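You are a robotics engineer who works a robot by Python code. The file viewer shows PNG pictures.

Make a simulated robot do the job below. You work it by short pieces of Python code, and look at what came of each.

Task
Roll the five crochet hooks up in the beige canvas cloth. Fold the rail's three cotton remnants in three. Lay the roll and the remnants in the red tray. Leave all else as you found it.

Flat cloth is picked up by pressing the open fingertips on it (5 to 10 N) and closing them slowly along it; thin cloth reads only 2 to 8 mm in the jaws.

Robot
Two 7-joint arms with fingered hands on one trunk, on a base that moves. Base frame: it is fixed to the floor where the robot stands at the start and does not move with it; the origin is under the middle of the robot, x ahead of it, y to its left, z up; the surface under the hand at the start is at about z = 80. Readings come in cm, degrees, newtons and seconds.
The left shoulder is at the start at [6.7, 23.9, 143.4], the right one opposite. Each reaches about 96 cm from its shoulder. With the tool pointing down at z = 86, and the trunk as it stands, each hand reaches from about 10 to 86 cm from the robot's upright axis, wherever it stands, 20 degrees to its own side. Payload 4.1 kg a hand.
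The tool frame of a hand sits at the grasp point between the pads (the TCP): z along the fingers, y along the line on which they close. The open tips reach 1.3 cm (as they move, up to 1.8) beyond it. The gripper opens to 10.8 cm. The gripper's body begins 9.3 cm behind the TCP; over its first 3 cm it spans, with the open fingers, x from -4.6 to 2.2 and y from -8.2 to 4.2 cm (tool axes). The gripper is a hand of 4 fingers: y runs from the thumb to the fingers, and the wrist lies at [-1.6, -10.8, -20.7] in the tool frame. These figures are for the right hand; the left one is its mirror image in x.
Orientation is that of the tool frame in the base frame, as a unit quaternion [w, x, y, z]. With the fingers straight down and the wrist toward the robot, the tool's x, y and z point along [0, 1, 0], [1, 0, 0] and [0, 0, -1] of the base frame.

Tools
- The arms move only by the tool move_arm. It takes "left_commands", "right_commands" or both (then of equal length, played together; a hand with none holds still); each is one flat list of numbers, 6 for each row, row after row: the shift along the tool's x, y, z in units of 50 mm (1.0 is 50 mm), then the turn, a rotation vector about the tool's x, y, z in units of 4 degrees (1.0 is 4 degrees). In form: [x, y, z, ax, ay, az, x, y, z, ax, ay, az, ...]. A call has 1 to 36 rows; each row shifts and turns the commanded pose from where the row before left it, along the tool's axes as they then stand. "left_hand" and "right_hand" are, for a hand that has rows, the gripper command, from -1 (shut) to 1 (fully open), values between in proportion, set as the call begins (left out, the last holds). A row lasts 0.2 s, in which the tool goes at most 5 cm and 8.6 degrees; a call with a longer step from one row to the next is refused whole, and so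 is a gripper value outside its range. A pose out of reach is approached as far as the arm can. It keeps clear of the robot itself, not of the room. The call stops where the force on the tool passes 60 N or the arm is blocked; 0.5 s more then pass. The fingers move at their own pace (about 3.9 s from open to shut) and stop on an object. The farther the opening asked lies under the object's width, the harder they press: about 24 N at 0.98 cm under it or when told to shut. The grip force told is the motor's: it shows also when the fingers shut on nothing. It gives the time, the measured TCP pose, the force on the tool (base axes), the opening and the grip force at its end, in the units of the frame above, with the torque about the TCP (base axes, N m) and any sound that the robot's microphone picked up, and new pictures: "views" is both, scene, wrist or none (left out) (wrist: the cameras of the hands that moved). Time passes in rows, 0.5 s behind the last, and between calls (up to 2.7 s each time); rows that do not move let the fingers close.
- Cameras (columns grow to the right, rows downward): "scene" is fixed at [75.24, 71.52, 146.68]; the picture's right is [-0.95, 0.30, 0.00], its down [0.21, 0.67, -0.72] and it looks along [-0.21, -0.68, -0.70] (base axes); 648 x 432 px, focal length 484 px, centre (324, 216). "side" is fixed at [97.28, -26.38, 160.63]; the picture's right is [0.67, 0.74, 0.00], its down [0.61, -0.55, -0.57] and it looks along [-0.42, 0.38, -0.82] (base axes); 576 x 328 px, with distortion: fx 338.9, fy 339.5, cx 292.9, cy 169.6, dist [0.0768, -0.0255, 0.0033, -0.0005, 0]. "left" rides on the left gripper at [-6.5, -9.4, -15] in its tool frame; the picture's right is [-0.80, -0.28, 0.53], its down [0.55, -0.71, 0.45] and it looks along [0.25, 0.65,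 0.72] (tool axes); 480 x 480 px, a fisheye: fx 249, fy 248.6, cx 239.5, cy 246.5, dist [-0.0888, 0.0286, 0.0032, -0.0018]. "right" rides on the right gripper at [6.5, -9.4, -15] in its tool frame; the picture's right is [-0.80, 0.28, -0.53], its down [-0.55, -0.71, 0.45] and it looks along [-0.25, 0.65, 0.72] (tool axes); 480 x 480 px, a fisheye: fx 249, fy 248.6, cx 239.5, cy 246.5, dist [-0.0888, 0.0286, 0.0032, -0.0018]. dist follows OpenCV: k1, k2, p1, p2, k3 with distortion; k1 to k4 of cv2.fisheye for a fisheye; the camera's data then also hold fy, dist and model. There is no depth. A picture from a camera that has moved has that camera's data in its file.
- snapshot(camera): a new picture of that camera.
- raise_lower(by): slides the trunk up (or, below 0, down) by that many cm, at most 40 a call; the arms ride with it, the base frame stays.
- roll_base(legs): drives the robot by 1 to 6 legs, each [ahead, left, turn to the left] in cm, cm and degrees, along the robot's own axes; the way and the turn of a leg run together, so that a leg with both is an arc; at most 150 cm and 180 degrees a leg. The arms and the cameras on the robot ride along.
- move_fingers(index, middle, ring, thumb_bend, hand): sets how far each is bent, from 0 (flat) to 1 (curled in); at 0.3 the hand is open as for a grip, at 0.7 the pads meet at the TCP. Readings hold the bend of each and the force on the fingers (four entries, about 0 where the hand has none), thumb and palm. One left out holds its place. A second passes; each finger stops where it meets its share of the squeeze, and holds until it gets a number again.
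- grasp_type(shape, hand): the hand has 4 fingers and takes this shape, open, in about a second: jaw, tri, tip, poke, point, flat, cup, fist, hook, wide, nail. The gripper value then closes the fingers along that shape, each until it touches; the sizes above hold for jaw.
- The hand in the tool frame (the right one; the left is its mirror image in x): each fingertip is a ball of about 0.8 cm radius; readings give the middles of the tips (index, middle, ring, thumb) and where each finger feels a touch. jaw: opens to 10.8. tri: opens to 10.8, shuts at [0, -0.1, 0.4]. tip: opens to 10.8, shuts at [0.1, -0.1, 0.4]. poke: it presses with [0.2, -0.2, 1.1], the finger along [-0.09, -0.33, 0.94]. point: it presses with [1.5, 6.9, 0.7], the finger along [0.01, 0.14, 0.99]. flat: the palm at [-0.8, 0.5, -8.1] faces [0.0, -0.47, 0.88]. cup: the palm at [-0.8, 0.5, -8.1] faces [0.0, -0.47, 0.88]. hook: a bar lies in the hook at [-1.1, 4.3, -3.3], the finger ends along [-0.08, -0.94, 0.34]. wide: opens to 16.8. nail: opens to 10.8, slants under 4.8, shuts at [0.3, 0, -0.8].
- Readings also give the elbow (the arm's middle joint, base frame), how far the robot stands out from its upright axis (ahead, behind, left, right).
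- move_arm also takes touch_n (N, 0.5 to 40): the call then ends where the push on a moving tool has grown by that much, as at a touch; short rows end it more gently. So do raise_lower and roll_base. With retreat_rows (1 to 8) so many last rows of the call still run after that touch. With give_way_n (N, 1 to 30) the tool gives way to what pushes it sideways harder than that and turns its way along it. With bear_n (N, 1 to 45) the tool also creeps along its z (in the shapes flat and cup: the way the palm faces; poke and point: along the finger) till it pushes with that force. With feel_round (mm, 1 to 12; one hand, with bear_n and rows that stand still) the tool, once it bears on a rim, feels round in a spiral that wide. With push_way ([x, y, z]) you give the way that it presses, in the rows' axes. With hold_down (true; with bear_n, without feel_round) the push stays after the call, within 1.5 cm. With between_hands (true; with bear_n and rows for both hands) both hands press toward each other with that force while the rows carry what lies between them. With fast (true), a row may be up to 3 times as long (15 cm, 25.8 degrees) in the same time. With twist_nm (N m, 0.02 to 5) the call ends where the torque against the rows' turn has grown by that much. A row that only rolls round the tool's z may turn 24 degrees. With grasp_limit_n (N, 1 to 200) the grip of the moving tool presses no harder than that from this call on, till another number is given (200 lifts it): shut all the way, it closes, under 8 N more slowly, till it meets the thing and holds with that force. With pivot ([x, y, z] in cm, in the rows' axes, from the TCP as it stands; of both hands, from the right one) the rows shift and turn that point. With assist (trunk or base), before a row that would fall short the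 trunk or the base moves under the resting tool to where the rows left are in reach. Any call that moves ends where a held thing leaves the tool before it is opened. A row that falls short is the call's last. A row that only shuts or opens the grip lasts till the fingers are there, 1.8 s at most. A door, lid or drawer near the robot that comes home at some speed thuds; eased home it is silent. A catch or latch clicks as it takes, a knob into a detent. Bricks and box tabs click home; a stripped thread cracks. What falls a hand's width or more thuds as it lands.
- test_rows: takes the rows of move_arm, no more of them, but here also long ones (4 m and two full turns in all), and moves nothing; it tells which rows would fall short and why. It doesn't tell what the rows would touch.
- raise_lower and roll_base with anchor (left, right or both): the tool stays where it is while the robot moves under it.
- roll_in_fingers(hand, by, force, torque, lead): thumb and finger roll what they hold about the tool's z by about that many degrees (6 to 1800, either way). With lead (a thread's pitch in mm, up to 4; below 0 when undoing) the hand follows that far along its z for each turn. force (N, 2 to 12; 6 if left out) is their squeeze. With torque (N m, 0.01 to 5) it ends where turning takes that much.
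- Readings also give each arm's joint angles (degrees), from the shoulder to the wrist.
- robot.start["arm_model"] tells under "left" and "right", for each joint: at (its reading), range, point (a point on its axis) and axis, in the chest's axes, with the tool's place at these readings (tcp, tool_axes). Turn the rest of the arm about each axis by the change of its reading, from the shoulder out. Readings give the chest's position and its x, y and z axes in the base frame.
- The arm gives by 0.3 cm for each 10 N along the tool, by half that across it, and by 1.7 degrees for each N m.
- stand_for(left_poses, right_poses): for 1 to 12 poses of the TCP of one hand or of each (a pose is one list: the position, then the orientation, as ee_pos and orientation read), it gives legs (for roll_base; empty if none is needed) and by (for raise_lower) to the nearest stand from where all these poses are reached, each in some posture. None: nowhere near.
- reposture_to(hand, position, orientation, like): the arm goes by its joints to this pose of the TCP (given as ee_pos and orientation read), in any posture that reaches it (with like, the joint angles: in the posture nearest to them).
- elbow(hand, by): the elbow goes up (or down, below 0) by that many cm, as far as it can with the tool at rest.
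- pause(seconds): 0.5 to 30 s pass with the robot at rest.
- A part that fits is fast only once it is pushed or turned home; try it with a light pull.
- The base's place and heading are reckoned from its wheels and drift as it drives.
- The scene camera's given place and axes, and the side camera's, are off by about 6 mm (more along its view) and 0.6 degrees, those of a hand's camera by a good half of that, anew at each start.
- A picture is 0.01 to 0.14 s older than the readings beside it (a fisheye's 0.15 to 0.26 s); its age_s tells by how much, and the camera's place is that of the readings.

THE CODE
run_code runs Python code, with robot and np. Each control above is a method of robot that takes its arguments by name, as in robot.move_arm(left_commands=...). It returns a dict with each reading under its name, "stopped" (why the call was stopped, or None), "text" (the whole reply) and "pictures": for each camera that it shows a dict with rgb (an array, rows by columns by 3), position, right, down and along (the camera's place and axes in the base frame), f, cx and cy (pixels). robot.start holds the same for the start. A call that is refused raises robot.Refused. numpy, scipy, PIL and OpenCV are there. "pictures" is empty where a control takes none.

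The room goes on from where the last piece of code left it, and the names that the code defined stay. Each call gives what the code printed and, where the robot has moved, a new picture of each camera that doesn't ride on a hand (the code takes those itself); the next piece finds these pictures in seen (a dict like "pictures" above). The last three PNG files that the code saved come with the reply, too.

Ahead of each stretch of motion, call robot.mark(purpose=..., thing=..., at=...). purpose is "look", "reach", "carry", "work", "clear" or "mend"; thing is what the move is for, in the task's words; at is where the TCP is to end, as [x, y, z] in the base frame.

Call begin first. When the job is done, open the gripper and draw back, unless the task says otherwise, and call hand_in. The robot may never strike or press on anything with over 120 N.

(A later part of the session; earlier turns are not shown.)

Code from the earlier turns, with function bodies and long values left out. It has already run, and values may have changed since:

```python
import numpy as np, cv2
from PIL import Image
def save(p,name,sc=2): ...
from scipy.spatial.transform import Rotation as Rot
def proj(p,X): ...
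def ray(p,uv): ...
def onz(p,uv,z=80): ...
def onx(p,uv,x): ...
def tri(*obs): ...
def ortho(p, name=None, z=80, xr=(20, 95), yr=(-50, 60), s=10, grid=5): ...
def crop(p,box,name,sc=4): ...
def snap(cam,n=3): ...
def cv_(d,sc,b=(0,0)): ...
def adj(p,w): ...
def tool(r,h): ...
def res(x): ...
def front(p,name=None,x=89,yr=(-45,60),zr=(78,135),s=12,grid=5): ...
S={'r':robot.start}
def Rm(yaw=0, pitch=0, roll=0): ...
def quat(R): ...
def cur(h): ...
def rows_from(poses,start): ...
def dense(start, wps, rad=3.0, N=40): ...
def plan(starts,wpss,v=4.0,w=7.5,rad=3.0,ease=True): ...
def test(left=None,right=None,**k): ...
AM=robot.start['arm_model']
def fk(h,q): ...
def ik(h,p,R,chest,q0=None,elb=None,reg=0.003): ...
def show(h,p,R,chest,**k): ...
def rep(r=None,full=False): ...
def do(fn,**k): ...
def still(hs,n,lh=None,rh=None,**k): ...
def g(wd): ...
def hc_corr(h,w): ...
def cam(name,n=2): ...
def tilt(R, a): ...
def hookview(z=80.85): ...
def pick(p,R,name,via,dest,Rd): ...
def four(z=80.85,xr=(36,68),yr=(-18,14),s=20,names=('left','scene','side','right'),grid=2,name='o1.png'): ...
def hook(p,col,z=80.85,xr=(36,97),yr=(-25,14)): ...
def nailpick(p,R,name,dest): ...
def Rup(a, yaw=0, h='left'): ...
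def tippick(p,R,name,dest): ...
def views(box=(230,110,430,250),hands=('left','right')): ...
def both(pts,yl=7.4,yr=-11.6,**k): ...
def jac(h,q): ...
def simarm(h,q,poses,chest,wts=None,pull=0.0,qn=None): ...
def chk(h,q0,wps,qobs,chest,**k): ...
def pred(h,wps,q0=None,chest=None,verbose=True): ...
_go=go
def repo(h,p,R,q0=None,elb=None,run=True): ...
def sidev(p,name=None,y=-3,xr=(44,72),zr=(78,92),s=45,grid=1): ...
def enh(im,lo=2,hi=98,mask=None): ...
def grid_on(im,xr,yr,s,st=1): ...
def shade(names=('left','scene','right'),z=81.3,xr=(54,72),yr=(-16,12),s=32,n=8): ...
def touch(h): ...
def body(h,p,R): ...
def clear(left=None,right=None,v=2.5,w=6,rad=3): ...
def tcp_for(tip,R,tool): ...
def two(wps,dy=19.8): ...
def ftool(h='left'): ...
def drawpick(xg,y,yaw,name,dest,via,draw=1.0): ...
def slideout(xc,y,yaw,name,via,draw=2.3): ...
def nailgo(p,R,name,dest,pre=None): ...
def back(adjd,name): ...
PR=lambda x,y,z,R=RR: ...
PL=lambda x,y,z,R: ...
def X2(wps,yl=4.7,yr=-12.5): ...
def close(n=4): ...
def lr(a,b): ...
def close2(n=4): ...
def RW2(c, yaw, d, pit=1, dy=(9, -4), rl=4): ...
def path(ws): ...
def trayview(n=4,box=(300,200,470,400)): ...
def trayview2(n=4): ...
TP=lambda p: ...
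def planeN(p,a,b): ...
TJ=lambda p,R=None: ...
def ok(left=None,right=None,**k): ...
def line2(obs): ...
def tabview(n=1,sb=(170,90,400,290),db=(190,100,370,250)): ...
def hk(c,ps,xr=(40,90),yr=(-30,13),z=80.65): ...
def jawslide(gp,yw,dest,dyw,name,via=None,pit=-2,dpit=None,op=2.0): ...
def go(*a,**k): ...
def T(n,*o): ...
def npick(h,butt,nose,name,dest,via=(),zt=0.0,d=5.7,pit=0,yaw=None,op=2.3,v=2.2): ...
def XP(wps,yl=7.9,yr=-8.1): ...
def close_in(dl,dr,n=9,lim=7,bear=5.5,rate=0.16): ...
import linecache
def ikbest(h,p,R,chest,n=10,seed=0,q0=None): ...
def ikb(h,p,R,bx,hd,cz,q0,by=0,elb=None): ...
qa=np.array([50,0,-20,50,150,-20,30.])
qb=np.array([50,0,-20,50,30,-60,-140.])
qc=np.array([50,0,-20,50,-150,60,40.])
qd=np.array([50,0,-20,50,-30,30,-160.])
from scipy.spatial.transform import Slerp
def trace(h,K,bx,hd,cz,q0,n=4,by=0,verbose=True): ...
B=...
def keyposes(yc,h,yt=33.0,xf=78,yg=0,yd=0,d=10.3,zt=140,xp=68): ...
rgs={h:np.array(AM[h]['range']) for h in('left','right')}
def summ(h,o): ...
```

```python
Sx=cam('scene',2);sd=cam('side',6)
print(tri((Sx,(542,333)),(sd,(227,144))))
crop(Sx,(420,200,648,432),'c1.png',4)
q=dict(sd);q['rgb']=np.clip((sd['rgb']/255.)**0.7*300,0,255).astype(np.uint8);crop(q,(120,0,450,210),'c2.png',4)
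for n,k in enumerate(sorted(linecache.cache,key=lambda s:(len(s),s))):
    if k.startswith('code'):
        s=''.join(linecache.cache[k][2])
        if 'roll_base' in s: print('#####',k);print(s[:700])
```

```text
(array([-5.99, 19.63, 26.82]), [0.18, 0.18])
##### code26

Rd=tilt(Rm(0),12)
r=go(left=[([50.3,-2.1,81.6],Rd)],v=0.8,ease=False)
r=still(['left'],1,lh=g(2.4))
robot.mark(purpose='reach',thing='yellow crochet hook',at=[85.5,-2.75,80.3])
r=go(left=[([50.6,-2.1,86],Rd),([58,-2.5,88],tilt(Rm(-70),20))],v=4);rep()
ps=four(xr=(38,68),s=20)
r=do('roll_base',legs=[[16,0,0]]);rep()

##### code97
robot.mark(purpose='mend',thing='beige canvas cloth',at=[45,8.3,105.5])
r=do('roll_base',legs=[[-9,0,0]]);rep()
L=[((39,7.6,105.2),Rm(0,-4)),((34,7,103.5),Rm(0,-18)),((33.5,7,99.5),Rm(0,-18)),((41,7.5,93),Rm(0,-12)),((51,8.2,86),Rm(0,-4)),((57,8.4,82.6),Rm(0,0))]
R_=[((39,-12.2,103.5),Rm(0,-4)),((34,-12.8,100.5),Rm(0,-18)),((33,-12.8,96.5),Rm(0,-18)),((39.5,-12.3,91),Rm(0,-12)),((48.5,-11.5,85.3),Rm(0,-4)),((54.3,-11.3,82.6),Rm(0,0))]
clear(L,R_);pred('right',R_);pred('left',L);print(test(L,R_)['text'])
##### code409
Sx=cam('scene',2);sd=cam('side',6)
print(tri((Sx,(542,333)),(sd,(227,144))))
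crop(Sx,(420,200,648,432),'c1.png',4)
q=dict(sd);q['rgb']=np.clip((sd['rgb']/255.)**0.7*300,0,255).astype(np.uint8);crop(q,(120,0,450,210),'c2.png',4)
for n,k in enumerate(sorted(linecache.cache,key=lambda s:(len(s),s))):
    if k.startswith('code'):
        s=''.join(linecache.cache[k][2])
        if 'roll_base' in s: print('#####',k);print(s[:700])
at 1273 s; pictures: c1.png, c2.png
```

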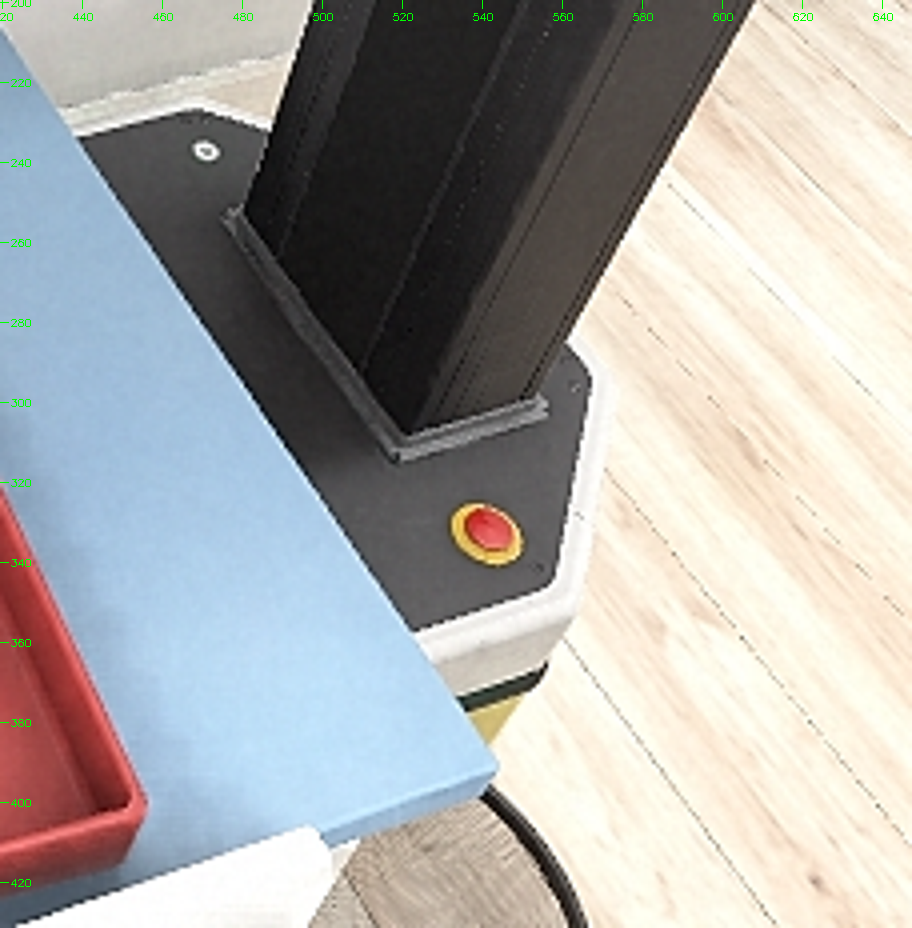

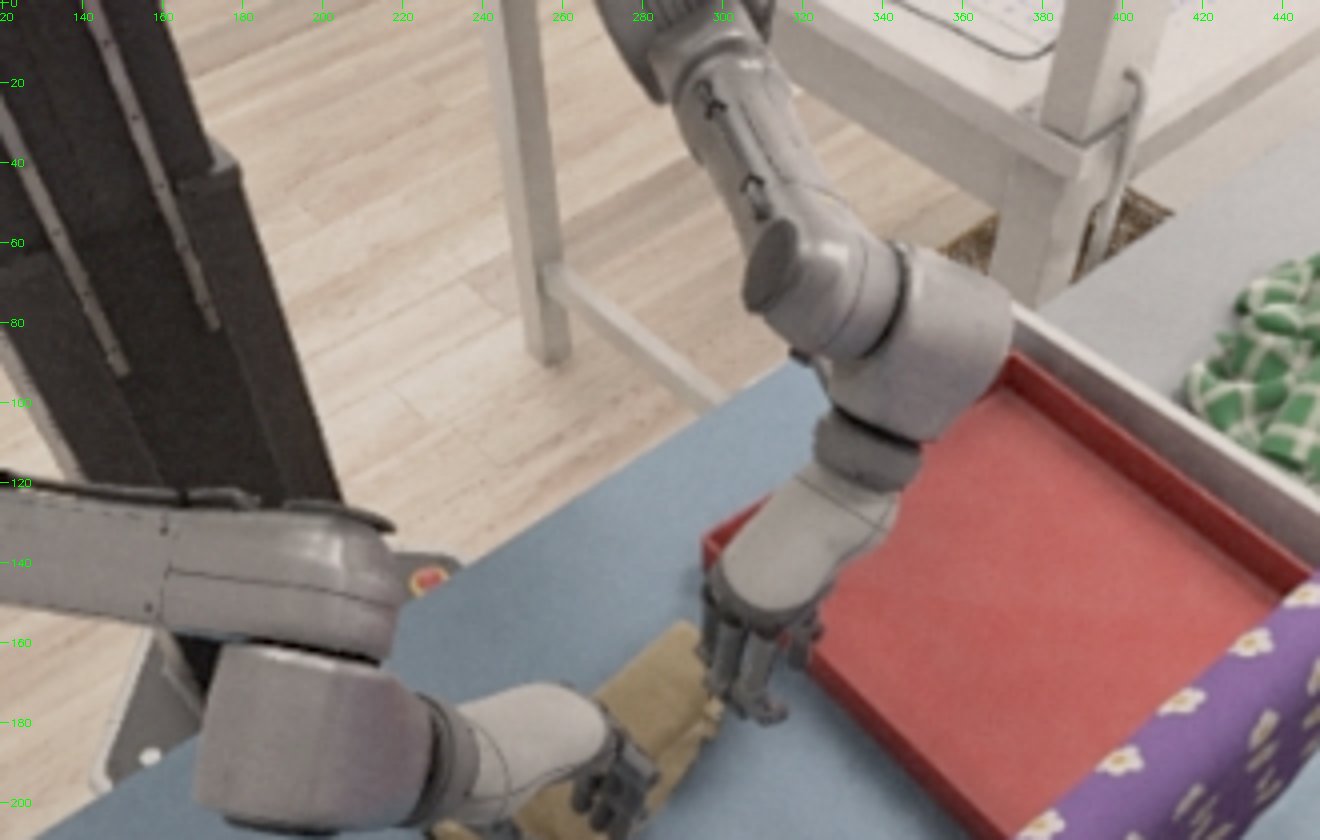

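```python
for z in (80,90): print('post',z,onz(sd,(389,37),z).round(1),'leg foot',onz(sd,(257,90),0).round(1))
for u in [(562,352),(573,294),(525,365),(469,225),(440,233)]: print('base',u,onz(Sx,u,25).round(1))
for z in (26,30,34): print('bin',z,[onz(Sx,u,z).round(1) for u in [(540,396),(553,409),(564,430)]])
print(robot.stand_for.__doc__)
print(S['r']['text'][:1500])
```

```text
post 80 [33.  79.6 80. ] leg foot [-52.3  71.8   0. ]
post 90 [41.  66.5 90. ] leg foot [-52.3  71.8   0. ]
base (562, 352) [-8.6 25.8 25. ]
base (573, 294) [-24.4  10.2  25. ]
base (525, 365) [ 3.5 26.  25. ]
base (469, 225) [ -9.1 -25.7  25. ]
base (440, 233) [  2.3 -25.4  25. ]
bin 26 [array([ 5.4, 34.9, 26. ]), array([ 4.4, 38.8, 26. ]), array([ 5.1, 44.1, 26. ])]
bin 30 [array([ 7.8, 36.1, 30. ]), array([ 6.7, 39.9, 30. ]), array([ 7.4, 45. , 30. ])]
bin 34 [array([10.1, 37.3, 34. ]), array([ 9.1, 41. , 34. ]), array([ 9.8, 45.9, 34. ])]
None
clock: 1273.4
left_ee_pos: [63.46, 9.53, 90.05]
left_orientation: [0.016, 0.997, 0.0, 0.072]
left_wrist_force: [0.7, 0.3, 0.2]
left_ft_torque: [0.18, 0.13, -0.1]
left_grip_width: 2.35
left_grip_force: 0.1
left_shape: jaw
left_bend: [0.6, 0.6, 0.61, 0.62]
left_finger forces: [0.1, 0.1, 0.1, 0.0, 0.0, 0.1]
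left_fingertips: [[-0.84, 2.07, 0.37], [0.96, 2.13, 0.39], [2.64, 2.09, -0.02], [0.17, -2.13, 0.43]]
left_joint angles: [25.8, 16.1, -24.6, 83.6, 56.1, -73.9, -65.0]
left_elbow: [29.1, 31.6, 111.3]
right_ee_pos: [63.43, -7.51, 90.05]
right_orientation: [0.071, 0.0, 0.997, 0.018]
right_wrist_force: [1.3, 0.7, -2.5]
right_ft_torque: [-0.03, 0.08, -0.05]
right_grip_width: 2.73
right_grip_force: 0.2
right_shape: jaw
right_bend: [0.61, 0.6, 0.6, 0.6]
right_finger forces: [0.0, 0.0, 0.0, 0.0, 0.0, 0.0]
right_fingertips: [[0.92, 2.14, 0.39], [-1.07, 2.14, 0.4], [-2.65, 2.08, -0.01], [-0.08, -2.12, 0.29]]
right_joint angles: [27.4, 15.8, -28.3, 82.9, 56.6, -71.3, -62.6]
right_elbow: [29.7, -31.4, 111.7]
left joints allow a turn about the tool's z of: [170.0, -70.0]
right joints allow a turn about the tool's z of: [60.0, -160.0]
trunk travel left (down, up): [-94.1, -0.1]
robot x, y, heading: [1.98, -0.21, -0.4]
stands out: [66.0, 29.0, 40.0, 39.0]
chest position: [2.36, -0.08, 143.4]
chest axes: [[1.0, -0.0034, -0.0043], [0.0034, 1.0, -0.0001], [0.0043, 0.0001, 1.0]]
stops so far: 3, the hardest at 81 N
at 1273 s; pictures: none, as the robot has not moved
```

```python
B['G']=[30,5,15,60,140,-25,35];B['H']=[30,5,10,60,-40,30,-140]
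for nm,yc,ygr,ygl in (('straw',33.8,10,0),('purple',6.2,0,0),('black',-21.5,0,-10)):
  for h in ('right','left'):
      for k in 'BCEG':
        yg=ygr if h=='right' else ygl
        o=trace(h,keyposes(yc,h,yg=yg,yd=(12 if h=='right' else 0),zt=143,xp=72,xf=79),9.5,7,124,B[k],n=3,by=-1.5,verbose=False);print(nm,h,k,summ(h,o),o[5][1][0],o[5][1][2],o[5][-1][0])
```

```text
straw right B E 0.0 jump 18 elb y -7..3 zmin 92 marg [87  2 94 26 79  9 33] [ 54. -15. -39.  28. -83. -44. -65.] [ 46.  -5. 103.] [  26.  -18.  -53.   81.  -17.  -91. -124.]
straw right C E 0.0 jump 19 elb y -7..3 zmin 92 marg [87  2 94 26 60  9 33] [  51.  -18.  -21.   28. -102.  -39.  -65.] [ 44.  -4. 102.] [  26.  -18.  -53.   81.  -17.  -91. -124.]
straw right E E 0.0 jump 19 elb y -7..3 zmin 92 marg [87  2 94 26 61  9 33] [  51.  -18.  -22.   28. -101.  -39.  -65.] [ 44.  -4. 102.] [  26.  -18.  -53.   81.  -17.  -91. -124.]
straw right G E 0.0 jump 15 elb y -7..2 zmin 92 marg [ 88   2 113  35   2   9  97] [ 47. -19. -18.  56. 105.  37.  75.] [ 43.  -4. 100.] [ 24. -19. -33.  89. 159.  91.  34.]
straw left B E 0.0 jump 13 elb y 37..59 zmin 90 marg [ 74  43 115   5 112  43  26] [  26.   20.   -8.   72.  -11.   -3. -146.] [33. 37. 93.] [   8.   58.  -32.  120.   30.  -64. -137.]
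straw left C E 0.0 jump 14 elb y 47..56 zmin 95 marg [ 72  60 129  20  22  31 154] [  31.   39.  -18.   66. -138.   -3.    2.] [ 33.  47. 100.] [   6.   47.   -4.  106. -137.   70.   10.]
straw left E E 0.0 jump 36 elb y 34..46 zmin 89 marg [ 70  36 115  18  11  13  74] [ 27.  16.   5.  63. -67.  11. -98.] [34. 35. 93.] [   4.   22.   17.  108. -150.   85.  -13.]
straw left G E 10.4 jump 54 elb y 46..59 zmin 97 marg [22 59  2 12  2 72 15] [ 31.  41. -20.  78. 162.  10.  65.] [ 32.  48. 101.] [  93.   63. -145.  114.  162.   30.  146.]
purple right B E 0.7 jump 16 elb y -18..0 zmin 87 marg [77  2 94 18 77  2  2] [ 24.  -5. -13.  73. -82. -28. -98.] [ 37. -17.  90.] [  26.  -18.  -53.   81.  -17.  -91. -124.]
purple right C E 0.7 jump 32 elb y -10..0 zmin 89 marg [74  2 94 18 50  2  2] [  24.  -20.   11.   74. -109.  -10.  -93.] [34. -9. 92.] [  26.  -18.  -53.   81.  -17.  -91. -124.]
purple right E E 0.7 jump 21 elb y -14..0 zmin 88 marg [75  2 94 18 68  2  2] [ 23. -12.  -3.  73. -91. -20. -99.] [ 35. -13.  91.] [  26.  -18.  -53.   81.  -17.  -91. -124.]
purple right G E 0.0 jump 18 elb y -14..-0 zmin 88 marg [ 73   2 113   3   2   2 139] [ 22. -13.   6.  92. 145.  20.  20.] [ 34. -13.  90.] [ 24. -19. -33.  89. 159.  91.  33.]
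purple left B E 0.9 jump 30 elb y 11..42 zmin 88 marg [ 69   2 127   5 129   2   2] [  27.  -21.    5.   74.  -35.   -7. -164.] [33. 11. 93.] [   3.   25.   -4.  119.   23.  -85. -170.]
purple left C E 0.0 jump 18 elb y 28..50 zmin 89 marg [ 69  31 107   5  91   2  11] [ 30.   8. -28.  70. -71. -25. -88.] [36. 28. 93.] [   3.   35.  -11.  119.   26.  -79. -161.]
purple left E E 0.9 jump 30 elb y 14..42 zmin 88 marg [ 69  11 118   5  87   2   2] [  26.  -12.    0.   70.  -77.   -5. -113.] [33. 16. 92.] [   3.   25.   -4.  119.   23.  -85. -170.]
purple left G E 3.9 jump 47 elb y 8..40 zmin 88 marg [79  2 17  5  2  2 62] [ 27.   3.  -7.  86. 161.  20.  25.] [34. 25. 91.] [  77.  -21.  130.  120.  158.   83. -110.]
black right B E 3.2 jump 74 elb y -61..-11 zmin 86 marg [ 69  24  62   2 128   2  19] [  15.    8.    5.   90.  -21.  -14. -153.] [ 33. -28.  88.] [ 58.   1. -85.  91.  23. -90. -83.]
black right C E 3.2 jump 65 elb y -61..-11 zmin 93 marg [70 24 62  2 95  2 37] [ 17.  37. -23.  84. -63. -27. -76.] [ 36. -44.  95.] [ 58.   1. -85.  91.  23. -90. -83.]
black right E E 0.0 jump 43 elb y -46..-11 zmin 87 marg [74  7 83  2  2  2 93] [  21.   -4.   35.   84. -118.   22.  -74.] [ 35. -20.  89.] [  57.    0.  -64.   82. -160.   90.   74.]
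black right G E 24.3 jump 95 elb y -57..-12 zmin 91 marg [27 34  2  2  2 50  2] [ 15.  35.  -5.  98. 162.  25.  52.] [ 35. -44.  95.] [  95.   11. -130.   98.  162.   37.  170.]
black left B E 0.0 jump 21 elb y 4..40 zmin 90 marg [ 69   2 102   5  77  10   2] [ 44. -12. -39.  45. -86. -32. -71.] [41. 13. 98.] [   3.   25.   -4.  119.   23.  -85. -170.]
black left C E 0.0 jump 27 elb y 4..40 zmin 90 marg [ 69   2 102   5  51  10   2] [  39.  -19.  -18.   45. -112.  -21.  -68.] [38. 10. 97.] [   3.   25.   -4.  119.   23.  -85. -170.]
black left E E 0.0 jump 25 elb y 4..40 zmin 90 marg [ 69   2 102   5  64  10   2] [  41.  -16.  -27.   45. -100.  -26.  -71.] [39. 11. 97.] [   3.   25.   -4.  119.   23.  -85. -170.]
black left G E 1.5 jump 43 elb y 5..12 zmin 91 marg [82  2 17  5  2  4 62] [ 36. -21. -13.  68. 125.  18.  46.] [37.  9. 96.] [  77.  -21.  130.  120.  158.   83. -110.]
at 1273 s; pictures: none, as the robot has not moved
```

```python
def virt(K,bx,by,hd,cz):
    b=S['r']['robot x, y, heading'];c=S['r']['chest position']
    Z=Rot.from_euler('z',b[2]-hd,degrees=True)
    return [(Z.apply(np.array(p,float)-[bx,by,0])+[b[0],b[1],c[2]-cz],Z*R) for p,R in K]
def vt(L,R_,st=None):
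    k={}
    for h,K in(('left',L),('right',R_)):
        if K: k[h+'_commands']=rows_from(virt(K,*st) if st else [(np.array(p,float),Q) for p,Q in K],cur(h))
    try: return robot.test_rows(**k)['text']
    except robot.Refused as e: return 'REFUSED '+str(e)
for cz in (124,130):
    st=(10,-1.5,7,cz)
    for h,yg,yd in (('left',0,0),('left',-10,-10),('right',10,12)):
        K=keyposes(33.8,h,yg=yg,yd=yd,zt=143,xp=72,xf=79)
        print(cz,h,yg,vt(K if h=='left' else None,K if h=='right' else None,st)[:600]);print()
```

```text
124 left 0 every row is in reach
left fingertips at the last pose, as now bent (base frame): [[61.1, 38.1, 102.8], [60.9, 36.3, 102.8], [60.3, 34.6, 102.9], [62.4, 37.0, 106.7]]

124 left -10 every row is in reach
left fingertips at the last pose, as now bent (base frame): [[61.3, 38.2, 102.8], [60.7, 36.4, 102.8], [59.8, 34.9, 102.9], [62.4, 36.8, 106.8]]

124 right 10 right hand would fall short: row 1, 2, 3, 4, 5, 6, 7, 8, 9, 10 (row 1: the arm would meet the other arm; short by 16.0 cm and 59.0 degrees; the last pose is in reach with the trunk moved by -20.0 cm; with assist the robot looks for a place from which the rows are in reach)
right fingertips at the last pose, as now bent (base frame): [[58.4, 15.9, 102.7], [58.3, 17.8, 102.7], [57.7, 19.5, 102.9], [59.7, 17.0, 106.7]]

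130 left 0 every row is in reach
left fingertips at the last pose, as now bent (base frame): [[61.1, 38.1, 96.8], [60.9, 36.3, 96.8], [60.3, 34.6, 96.9], [62.4, 37.0, 100.7]]

130 left -10 every row is in reach
left fingertips at the last pose, as now bent (base frame): [[61.3, 38.2, 96.8], [60.7, 36.4, 96.8], [59.8, 34.9, 97.0], [62.4, 36.8, 100.8]]

130 right 10 right hand would fall short: row 1, 2, 3, 4, 5, 6, 7, 8, 9, 10 (row 1: the arm would meet the other arm; short by 13.7 cm and 57.0 degrees; the last pose is in reach with the trunk moved by -25.0 cm; with assist the robot looks for a place from which the rows are in reach)
right fingertips at the last pose, as now bent (base frame): [[58.4, 15.9, 96.7], [58.3, 17.8, 96.7], [57.7, 19.5, 96.9], [59.7, 17.0, 100.7]]
at 1273 s; pictures: scene, side
```

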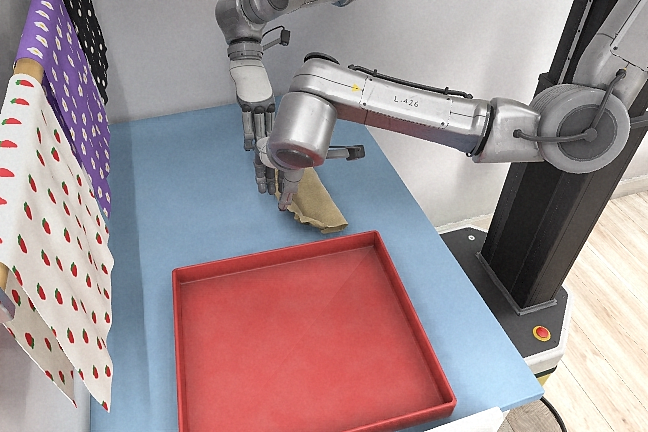

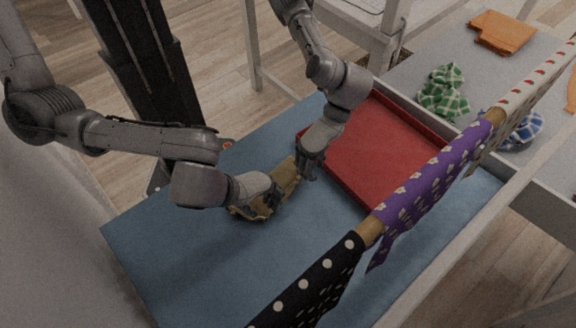

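```python
short=lambda t:' || '.join(l[:330] for l in t.split('\n') if 'fingertips' not in l)
for nm,yc,ygr,ygl,czs in (('straw',33.8,10,0,(122,126,130)),('purple',6.2,0,0,(126,132)),('black',-21.5,0,-10,(126,132))):
  for cz in czs:
    st=(10,-1.5,7,cz)
    L=keyposes(yc,'left',yg=ygl,yd=0,zt=143,xp=72,xf=79);R_=keyposes(yc,'right',yg=ygr,yd=12,zt=143,xp=72,xf=79)
    print(nm,cz,short(vt(L,R_,st)));print()
```

```text
straw 122 every row is in reach

straw 126 every row is in reach

straw 130 every row is in reach

purple 126 every row is in reach

purple 132 every row is in reach

black 126 right hand would fall short: row 4, 5, 6, 7 (row 4: joint 4 at its end (1 is at the shoulder); short by 2.3 cm and 1.0 degrees; the last pose is in reach with the trunk moved by -20.0 cm; with assist the robot looks for a place from which the rows are in reach)

black 132 right hand would fall short: row 5, 6 (row 5: joint 3, 4 at its end (1 is at the shoulder); short by 14.3 cm and 4.0 degrees; the last pose is in reach with the trunk moved by -25.0 cm; with assist the robot looks for a place from which the rows are in reach)
at 1273 s; pictures: scene, side
```

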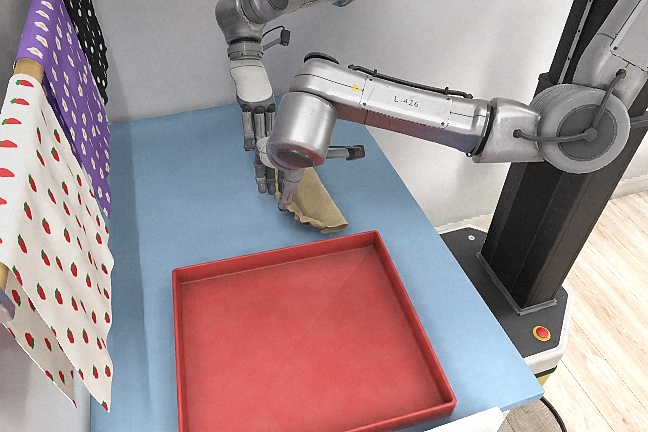

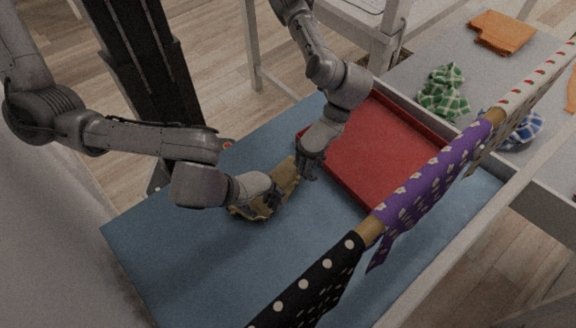

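```python
robot.mark(purpose='reach',thing='strawberry cotton remnant on the rail',at=[88.5,44.1,102.3])
r=do('roll_base',legs=[[8,-1.8,7.4]]);rep();print(r['text'].split('\n')[0:2])
```

```text
t 1275.2 stopped: None | base [9.92, -1.32, 7.1] chest [10.49, -1.32, 143.41] out [66.0, 29.0, 40.0, 39.0]
  left [69.77 16.08 90.13] F [0.1, 0.0, -1.5] w 2.35 gf 0.0 ff [0.0, 0.0, 0.0, 0.1, 0.1, 0.0] elb [32.8, 33.5, 111.3] q [25.7, 16.1, -24.6, 84.0, 56.1, -73.9, -64.8]
  right [71.96 -0.76 90.08] F [1.8, -0.5, -0.5] w 2.73 gf 0.0 ff [0.0, 0.0, 0.1, 0.0, 0.1, 0.1] elb [41.6, -28.8, 111.7] q [27.3, 15.8, -28.3, 83.0, 56.6, -71.4, -62.6]
['clock: 1275.2', 'left_ee_pos: [69.77, 16.08, 90.13]']
at 1275 s; pictures: scene, side
```

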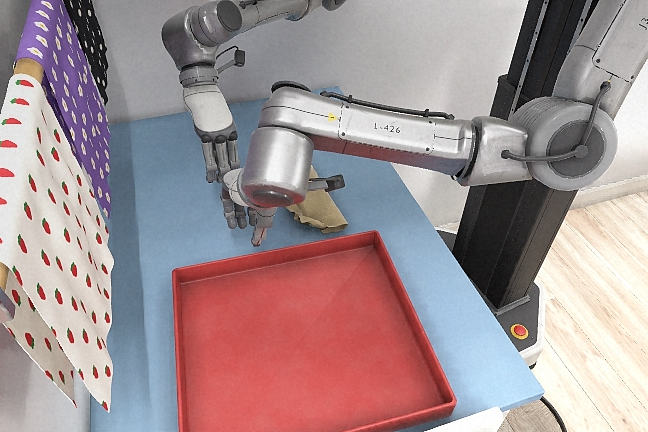

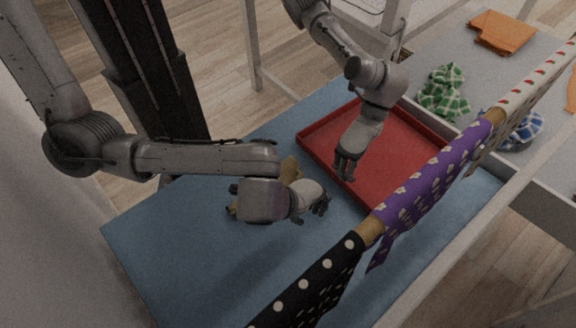

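```python
def chest():
    return np.array(S['r']['chest position'],float),Rot.from_matrix(np.array(S['r']['chest axes'],float).T)
def toC(K,dz=0):
    c,Z=chest();c=c+[0,0,dz]
    return [(Z.inv().apply(np.array(p,float)-c),Z.inv()*R) for p,R in K]
def pred(h,wps,q0=None,dz=0,verbose=True,full=False):
    q0=np.array(S['r'][h+'_joint angles'] if q0 is None else q0,float);c,Z=chest();c=c+[0,0,dz]
    a,B_,_=fk(h,q0);ps=plan([(a,B_)],[toC(wps,dz)],v=2.5,w=5)[0];o=simarm(h,q0,ps,np.zeros(3))
    E=np.array([Z.apply(x[1][3])+c for x in o]);Wr=np.array([Z.apply(x[1][5])+c for x in o]);Q=np.array([x[0] for x in o])
    if verbose: print(h,'q',Q[-1].round(0),'qmin',Q.min(0).round(0),'qmax',Q.max(0).round(0),'elbow',E[-1].round(1),'y',E[:,1].min().round(1),E[:,1].max().round(1),'zmin',E[:,2].min().round(1),'wrist y',Wr[:,1].min().round(1),Wr[:,1].max().round(1),'zmin',Wr[:,2].min().round(1))
    return (Q,E,Wr) if full else Q[-1]
def _go2(left=None,right=None,ymin=-32.8,**k):
    if right:
        Q,E,Wr=pred('right',right,verbose=False,full=True)
        if E[:,1].min()<ymin or Wr[:,1].min()<-34: raise RuntimeError('right arm too near the wall: elbow %.1f wrist %.1f'%(E[:,1].min(),Wr[:,1].min()))
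    return _go(left=left,right=right,**k)
def repo(h,p,R,q0=None,run=True,exact=False):
    c,Z=chest();qc=np.array(S['r'][h+'_joint angles'],float);(pc_,Rc),=toC([(p,R)])
    q,e,pts=ik(h,pc_,Rc,np.zeros(3),q0=qc if q0 is None else q0)
    T=[fk(h,qc+(q-qc)*t) for t in np.linspace(0,1,21)]
    tc,E,Wv=[Z.apply(np.array(v))+c for v in([x[0] for x in T],[x[2][3] for x in T],[x[2][5] for x in T])]
    print(h,'q',q.round(0),'err %.2f'%e,'tcp lo',tc.min(0).round(1),'hi',tc.max(0).round(1),'elbow',E[-1].round(1),'lo',E.min(0).round(1),'hi',E.max(0).round(1),'wrist lo',Wv.min(0).round(1),'hi',Wv.max(0).round(1))
    if h=='right' and (E[:,1].min()<-32.8 or Wv[:,1].min()<-34): raise RuntimeError('wall')
    if run: return do('reposture_to',hand=h,position=[float(v) for v in p],orientation=quat(R),like=[float(v) for v in q])
    return q
c,Z=chest()
for h in('left','right'):
    a,B_,pts=fk(h,np.array(S['r'][h+'_joint angles'],float));print(Z.apply(a)+c,Z.apply(pts[3])+c)
wl=[([75,44,113.5],Rup(40,0))];wr=[([75,23.5,113.5],Rup(40,10))]
pred('left',wl);pred('right',wr);clear(wl,wr);print(short(test(wl,wr)['text']))
```

```text
[69.55183361 15.97796535 90.3432964 ] [ 32.99495942  33.54733636 111.24283297]
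[71.74816775 -0.76013766 90.26363109] [ 41.81709676 -28.77144232 111.6688592 ]
left q [  12.   45.  -27.   80. -110.  -19.  -22.] qmin [   6.   17.  -43.   80. -110.  -74.  -79.] qmax [ 25.  45. -17. 108.  54.  -9. -22.] elbow [ 20.9  50.1 116.7] y 33.9 50.1 zmin 111.2 wrist y 25.2 42.4 zmin 108.5
right q [ 55.  -4. -96.  54. -37. -80. -59.] qmin [ 27.  -4. -96.  54. -37. -81. -62.] qmax [ 55.  16. -30.  93.  54. -71. -53.] elbow [ 48.5  -9.9 120.3] y -28.6 -9.9 zmin 111.5 wrist y -11.5 21.1 zmin 108.5
clear [ 5.4  4.8  4.2  3.6  3.2  2.8  2.6  2.4  2.3  2.4  2.4  2.3  2.4  2.6
  2.4  2.1  2.2  2.5  3.1  4.   5.2  6.7  8.3 10.2 11.2]
every row is in reach
at 1275 s; pictures: scene, side
```

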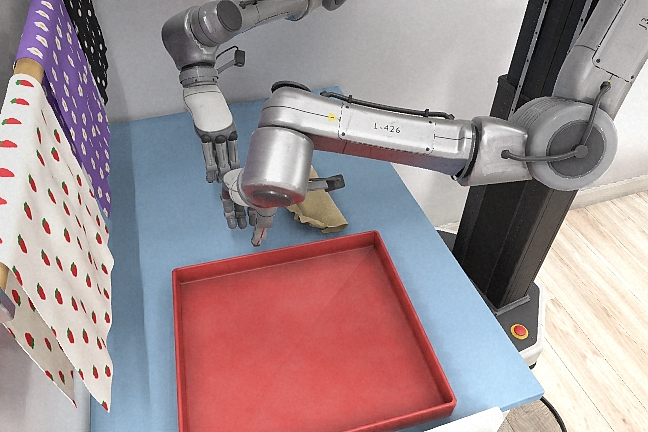

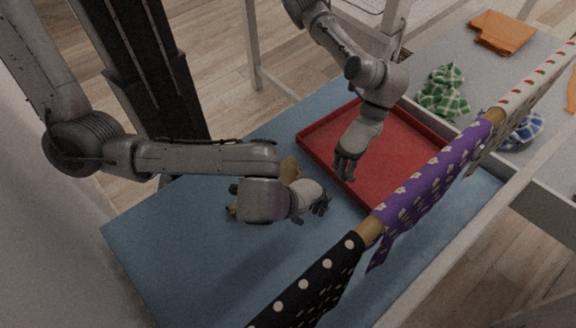

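```python
mid=lambda A,B_,t=0.5:Slerp([0,1],Rot.concatenate([A,B_]))(t)
wl=[([72,33,101.5],mid(cur('left')[1],Rup(40,0))),([76,44,113.0],Rup(40,0))];wr=[([73.5,8.5,101.5],mid(cur('right')[1],Rup(40,10))),([76,23.5,113.0],Rup(40,10))]
assert clear(wl,wr)>3
go(left=wl,right=wr,lh=g(2.6),rh=g(2.6),v=3.5,w=7.5,rad=6);rep()
do('raise_lower',by=-14.5);rep(full=True)
pl=cam('left',2);pr=cam('right',2);save(np.hstack([pl['rgb'],pr['rgb']]),'l.png',2)
```

```text
clear [ 5.7  5.6  5.6  5.6  5.7  5.9  6.1  6.5  6.9  7.4  8.   8.   7.9  7.9
  7.9  7.1  6.4  6.   5.9  6.   6.4  7.1  8.   9.2 10.5 11.2]
t 1280.7 stopped: None | base [9.9, -1.33, 7.1] chest [10.36, -1.13, 143.37] out [74.0, 29.0, 47.0, 32.0]
  left [ 76.09  44.01 113.05] F [2.6, 2.5, -1.6] w 2.35 gf 0.1 ff [0.0, 0.0, 0.0, 0.0, 0.0, 0.0] elb [22.4, 29.0, 106.4] q [9.1, 6.2, 14.7, 78.0, -72.1, 20.6, -103.7]
  right [ 75.93  23.62 113.11] F [1.0, -0.7, -2.7] w 2.73 gf 0.1 ff [0.0, 0.0, 0.0, 0.0, 0.0, 0.1] elb [49.2, -9.4, 121.7] q [58.6, -4.3, -100.9, 52.8, -31.5, -80.4, -56.0]
t 1283.1 stopped: None | base [9.9, -1.32, 7.1] chest [10.17, -1.28, 128.98] out [74.0, 29.0, 47.0, 32.0]
  left [76.1  43.92 99.01] F [0.8, 0.1, -1.5] w 2.35 gf 0.1 ff [0.0, 0.0, 0.0, 0.0, 0.0, 0.1] elb [22.7, 28.99, 92.0] q [9.4, 6.1, 14.9, 77.8, -72.0, 20.8, -104.1]
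     tips [[77.71, 44.76, 97.66], [77.77, 42.97, 97.63], [77.44, 41.28, 97.4], [75.06, 43.75, 100.92]] tool [[-0.84, 2.07, 0.37], [0.96, 2.13, 0.39], [2.64, 2.09, -0.02], [0.17, -2.13, 0.43]] [0.6, 0.6, 0.61, 0.62]
  right [75.92 23.5  98.65] F [-0.1, 0.4, -0.7] w 2.73 gf 0.1 ff [0.1, 0.1, 0.0, 0.1, 0.0, 0.0] elb [49.1, -9.3, 107.3] q [58.5, -4.5, -101.0, 52.2, -31.5, -80.1, -55.7]
     tips [[77.73, 22.89, 97.26], [77.39, 24.85, 97.27], [76.76, 26.34, 97.05], [74.78, 23.38, 100.46]] tool [[0.92, 2.14, 0.39], [-1.07, 2.14, 0.4], [-2.65, 2.08, -0.01], [-0.08, -2.12, 0.29]] [0.61, 0.6, 0.6, 0.6]
at 1283 s; pictures: scene, side, l.png
```

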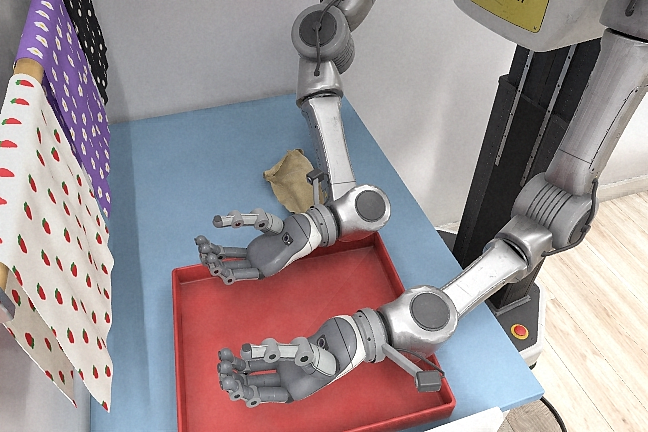

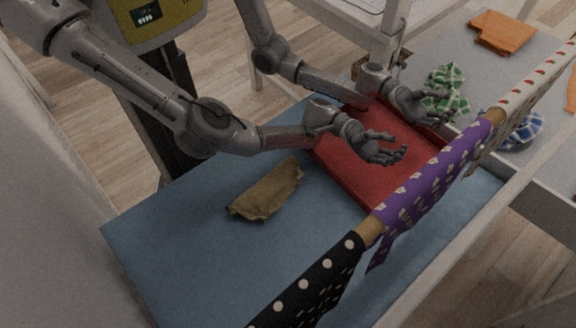

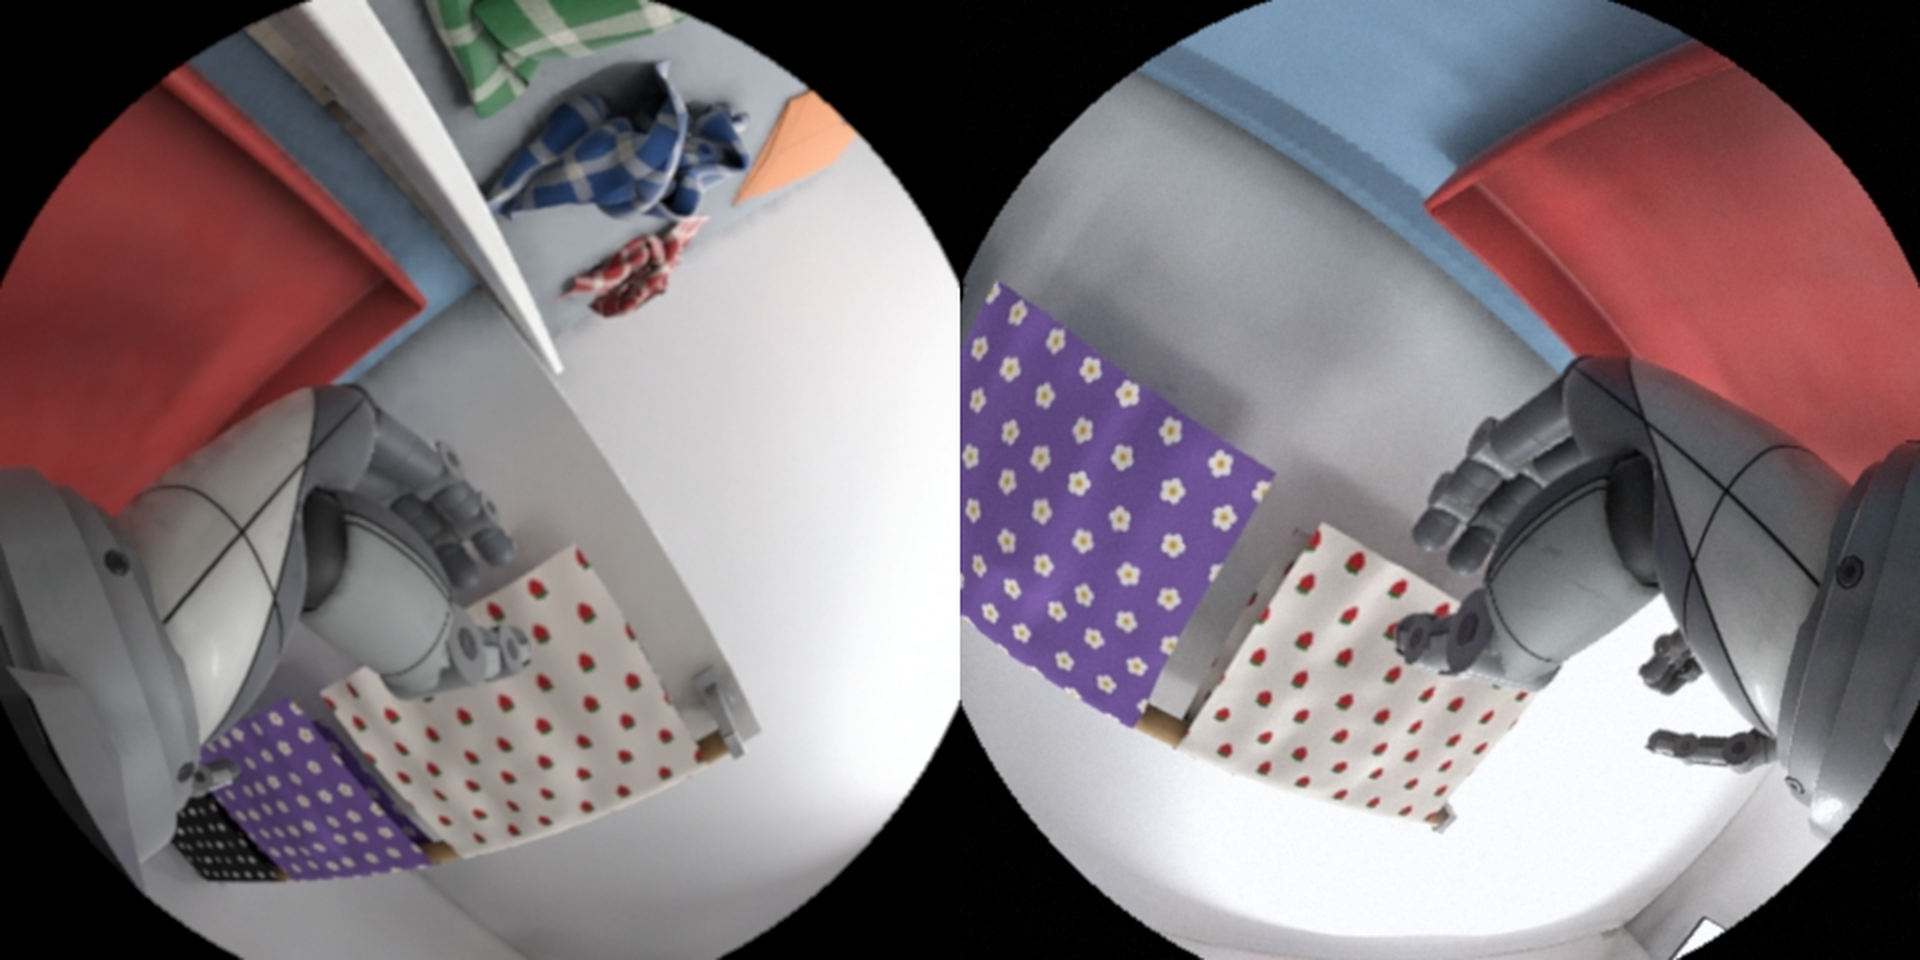

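```python
Sx=cam('scene',3);pl=cam('left',3);pr=cam('right',3)
def cr(p,box,s):
    crop(p,box,'t.png',s);return np.array(Image.open('t.png'))[:,:,:3]
def side_by(*ims,name='c1.png'):
    H=max(i.shape[0] for i in ims);Image.fromarray(np.hstack([np.pad(i,((0,H-i.shape[0]),(0,4),(0,0))) for i in ims])).save(name)
side_by(cr(pr,(145,240,215,310),9),cr(pl,(140,320,200,390),9),cr(pl,(260,250,320,320),9),name='c1.png')
crop(Sx,(0,190,140,425),'c2.png',5)
```

```text
at 1283 s; pictures: t.png, c1.png, c2.png
```

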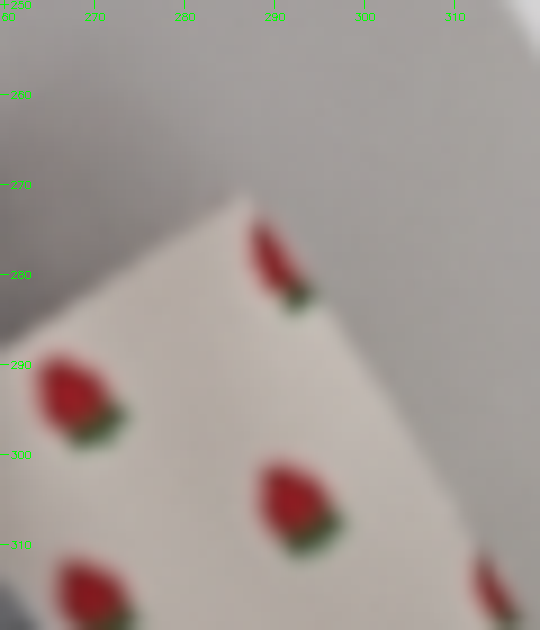

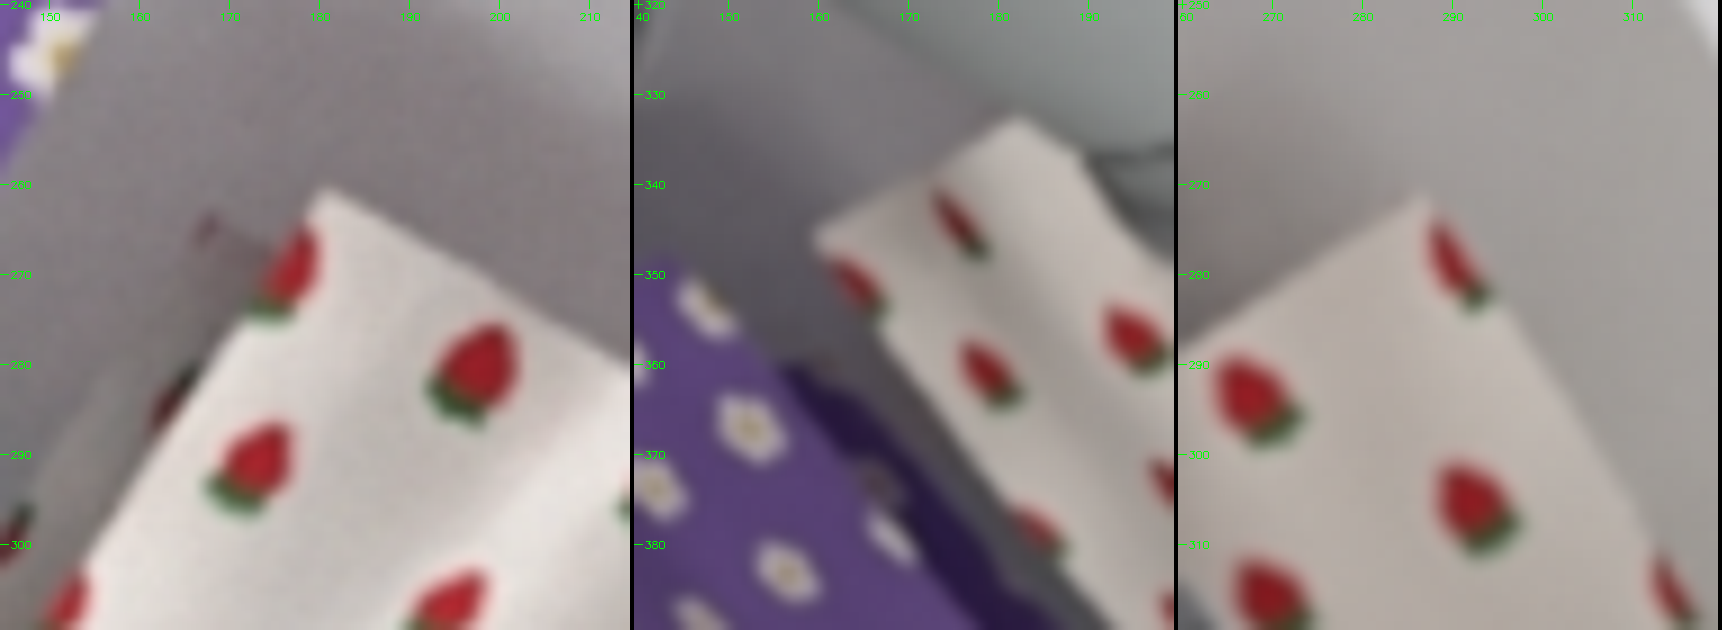

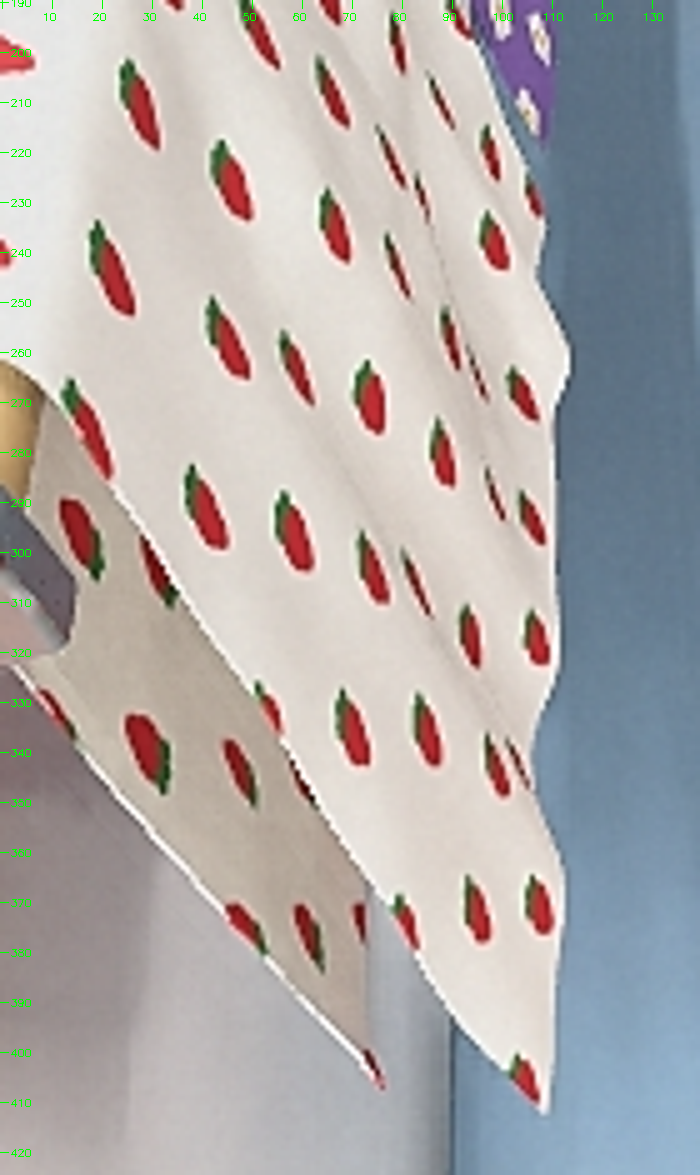

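```python
print('FR corner hands',tri((pr,(180.5,260.3)),(pl,(159.3,345.5))),'scene+right',tri((pr,(180.5,260.3)),(Sx,(108.7,234))))
print('FL corner',tri((pl,(286.7,271)),(Sx,(109,412.5))))
print('berry R',tri((pr,(197.5,280)),(pl,(176,345))),tri((pr,(197.5,280)),(Sx,(98.5,238))))
print('berry L',tri((pl,(268,293)),(Sx,(107.5,371.5))),tri((pl,(292.5,305)),(Sx,(95.5,373))))
def onx(p,u,x):
    a=onz(p,u,0.);o=np.array(p['position'],float);d=a-o;return o+d*(x-o[0])/d[0]
print('BR',onx(pr,(167.5,263.5),91.6).round(1),'BL',onx(Sx,(76.5,407.5),91.6).round(1))
for u in [(108.7,234),(107,245),(113.5,260),(110.5,272),(111,320),(106,338),(112.5,365),(110,390),(109,412)]: print(u,onz(Sx,u,100.8).round(1))
print('tray FR',tri((pr,(233,103)),(Sx,(172.5,269))))
```

```text
FR corner hands (array([ 89.08,  21.56, 100.85]), [0.12, 0.12]) scene+right (array([ 88.62,  21.47, 100.61]), [0.06, 0.06])
FL corner (array([ 88.67,  46.09, 100.8 ]), [0.04, 0.04])
berry R (array([ 89.03,  24.84, 101.95]), [0.21, 0.21]) (array([ 89.14,  24.45, 102.19]), [0.59, 0.59])
berry L (array([ 88.45,  42.47, 101.94]), [0.03, 0.03]) (array([ 88.56,  44.26, 105.06]), [0.01, 0.01])
BR [ 91.6  21.  102.4] BL [ 91.6  44.7 100.9]
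(108.7, 234) [ 88.5  21.8 100.8]
(107, 245) [ 88.8  23.7 100.8]
(113.5, 260) [ 88.   26.5 100.8]
(110.5, 272) [ 88.4  28.4 100.8]
(111, 320) [ 88.4  35.4 100.8]
(106, 338) [ 88.9  37.6 100.8]
(112.5, 365) [ 88.3  41.1 100.8]
(110, 390) [ 88.6  43.8 100.8]
(109, 412) [ 88.7  46.1 100.8]
tray FR (array([83.59, 14.65, 83.49]), [0.04, 0.04])
at 1283 s; pictures: none, as the robot has not moved
```

```python
RL_,RR_=Rup(40,0),Rup(40,8)
wl=[([86.0,43.8,100.6],RL_),([88.3,43.8,100.7],RL_),([88.3,43.8,102.8],RL_)]
wr=[([86.2,23.8,100.6],RR_),([88.5,23.8,100.7],RR_),([88.5,23.8,102.8],RR_)]
KL=keyposes(33.8,'left',zt=156,xp=72,xf=79,d=10)[2:];KR=keyposes(33.8,'right',yg=8,yd=8,zt=156,xp=72,xf=79,d=10)[2:]
print(short(vt(wl+KL,wr+KR)));pred('left',wl);pred('right',wr)
go(left=wl,right=wr,v=2.0,w=4,rad=0.7);rep(full=True)
def handview(n=2,bl=(200,230,330,360),br=(150,230,280,360),sb=(0,190,220,425)):
    pl=cam('left',n);pr=cam('right',n);Sx=cam('scene',n)
    side_by(cr(pl,bl,6),cr(pr,br,6),name='c1.png');crop(Sx,sb,'c2.png',4)
    save(np.hstack([pl['rgb'],pr['rgb']]),'l.png',2);return pl,pr,Sx
pl,pr,Sx=handview()
```

```text
right hand would fall short: row 2 (row 2: the arm would meet the robot's body; short by 1.3 cm and 0.0 degrees; another posture of the arm reaches the last pose; with assist the robot looks for a place from which the rows are in reach)
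left q [  28.    7.   18.   58.  -70.   19. -110.] qmin [  11.    5.   15.   56.  -72.   19. -114.] qmax [  29.    7.   20.   76.  -68.   21. -105.] elbow [34.7 29.8 97. ] y 28.8 29.8 zmin 92.3 wrist y 42.2 42.2 zmin 94.2
right q [  65.  -14. -102.   18.  -26.  -56.  -47.] qmin [  59.  -18. -110.    9.  -31.  -78.  -55.] qmax [  65.   -5. -101.   50.  -21.  -52.  -43.] elbow [ 47.5  -2.8 110.6] y -8.9 -1.3 zmin 107.6 wrist y 21.2 22.2 zmin 94.0
NOT RUN: right hand would fall short: row 7 (row 7: the arm would meet the robot's body; short by 0.3 cm and 0.0 degrees; another posture of the arm reaches the last pose; with assist the robot looks for a place from which the rows are in reach)
left fingertips at the last pose, as now bent (base frame): [[89.9, 44.7, 101.1], [89.9, 42.8, 101.1], [89.6, 41.1, 100.8], [87.2, 43.7, 104.3]]
right fingertips at the last pose, as now bent (base frame): [[90.4, 23.1, 101.5], [90.1, 25.0, 101.5], [89.6, 26.6, 101.2], [87.5, 23.7, 104.6]]
Traceback (most recent call last):
  File "code419", line 6, in <module>
    go(left=wl,right=wr,v=2.0,w=4,rad=0.7);rep(full=True)
    ~~^^^^^^^^^^^^^^^^^^^^^^^^^^^^^^^^^^^^
  File "code301", line 3, in go
    r=_go2(*a,**k)
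  File "code415", line 16, in _go2
    return _go(left=left,right=right,**k)
  File "code11", line 27, in go
    if 'every row is in reach' not in t['text']: print('NOT RUN:',t['text']);raise RuntimeError('reach')
                                                                             ^^^^^^^^^^^^^^^^^^^^^^^^^^^
RuntimeError: reach
at 1283 s; pictures: scene, side
```

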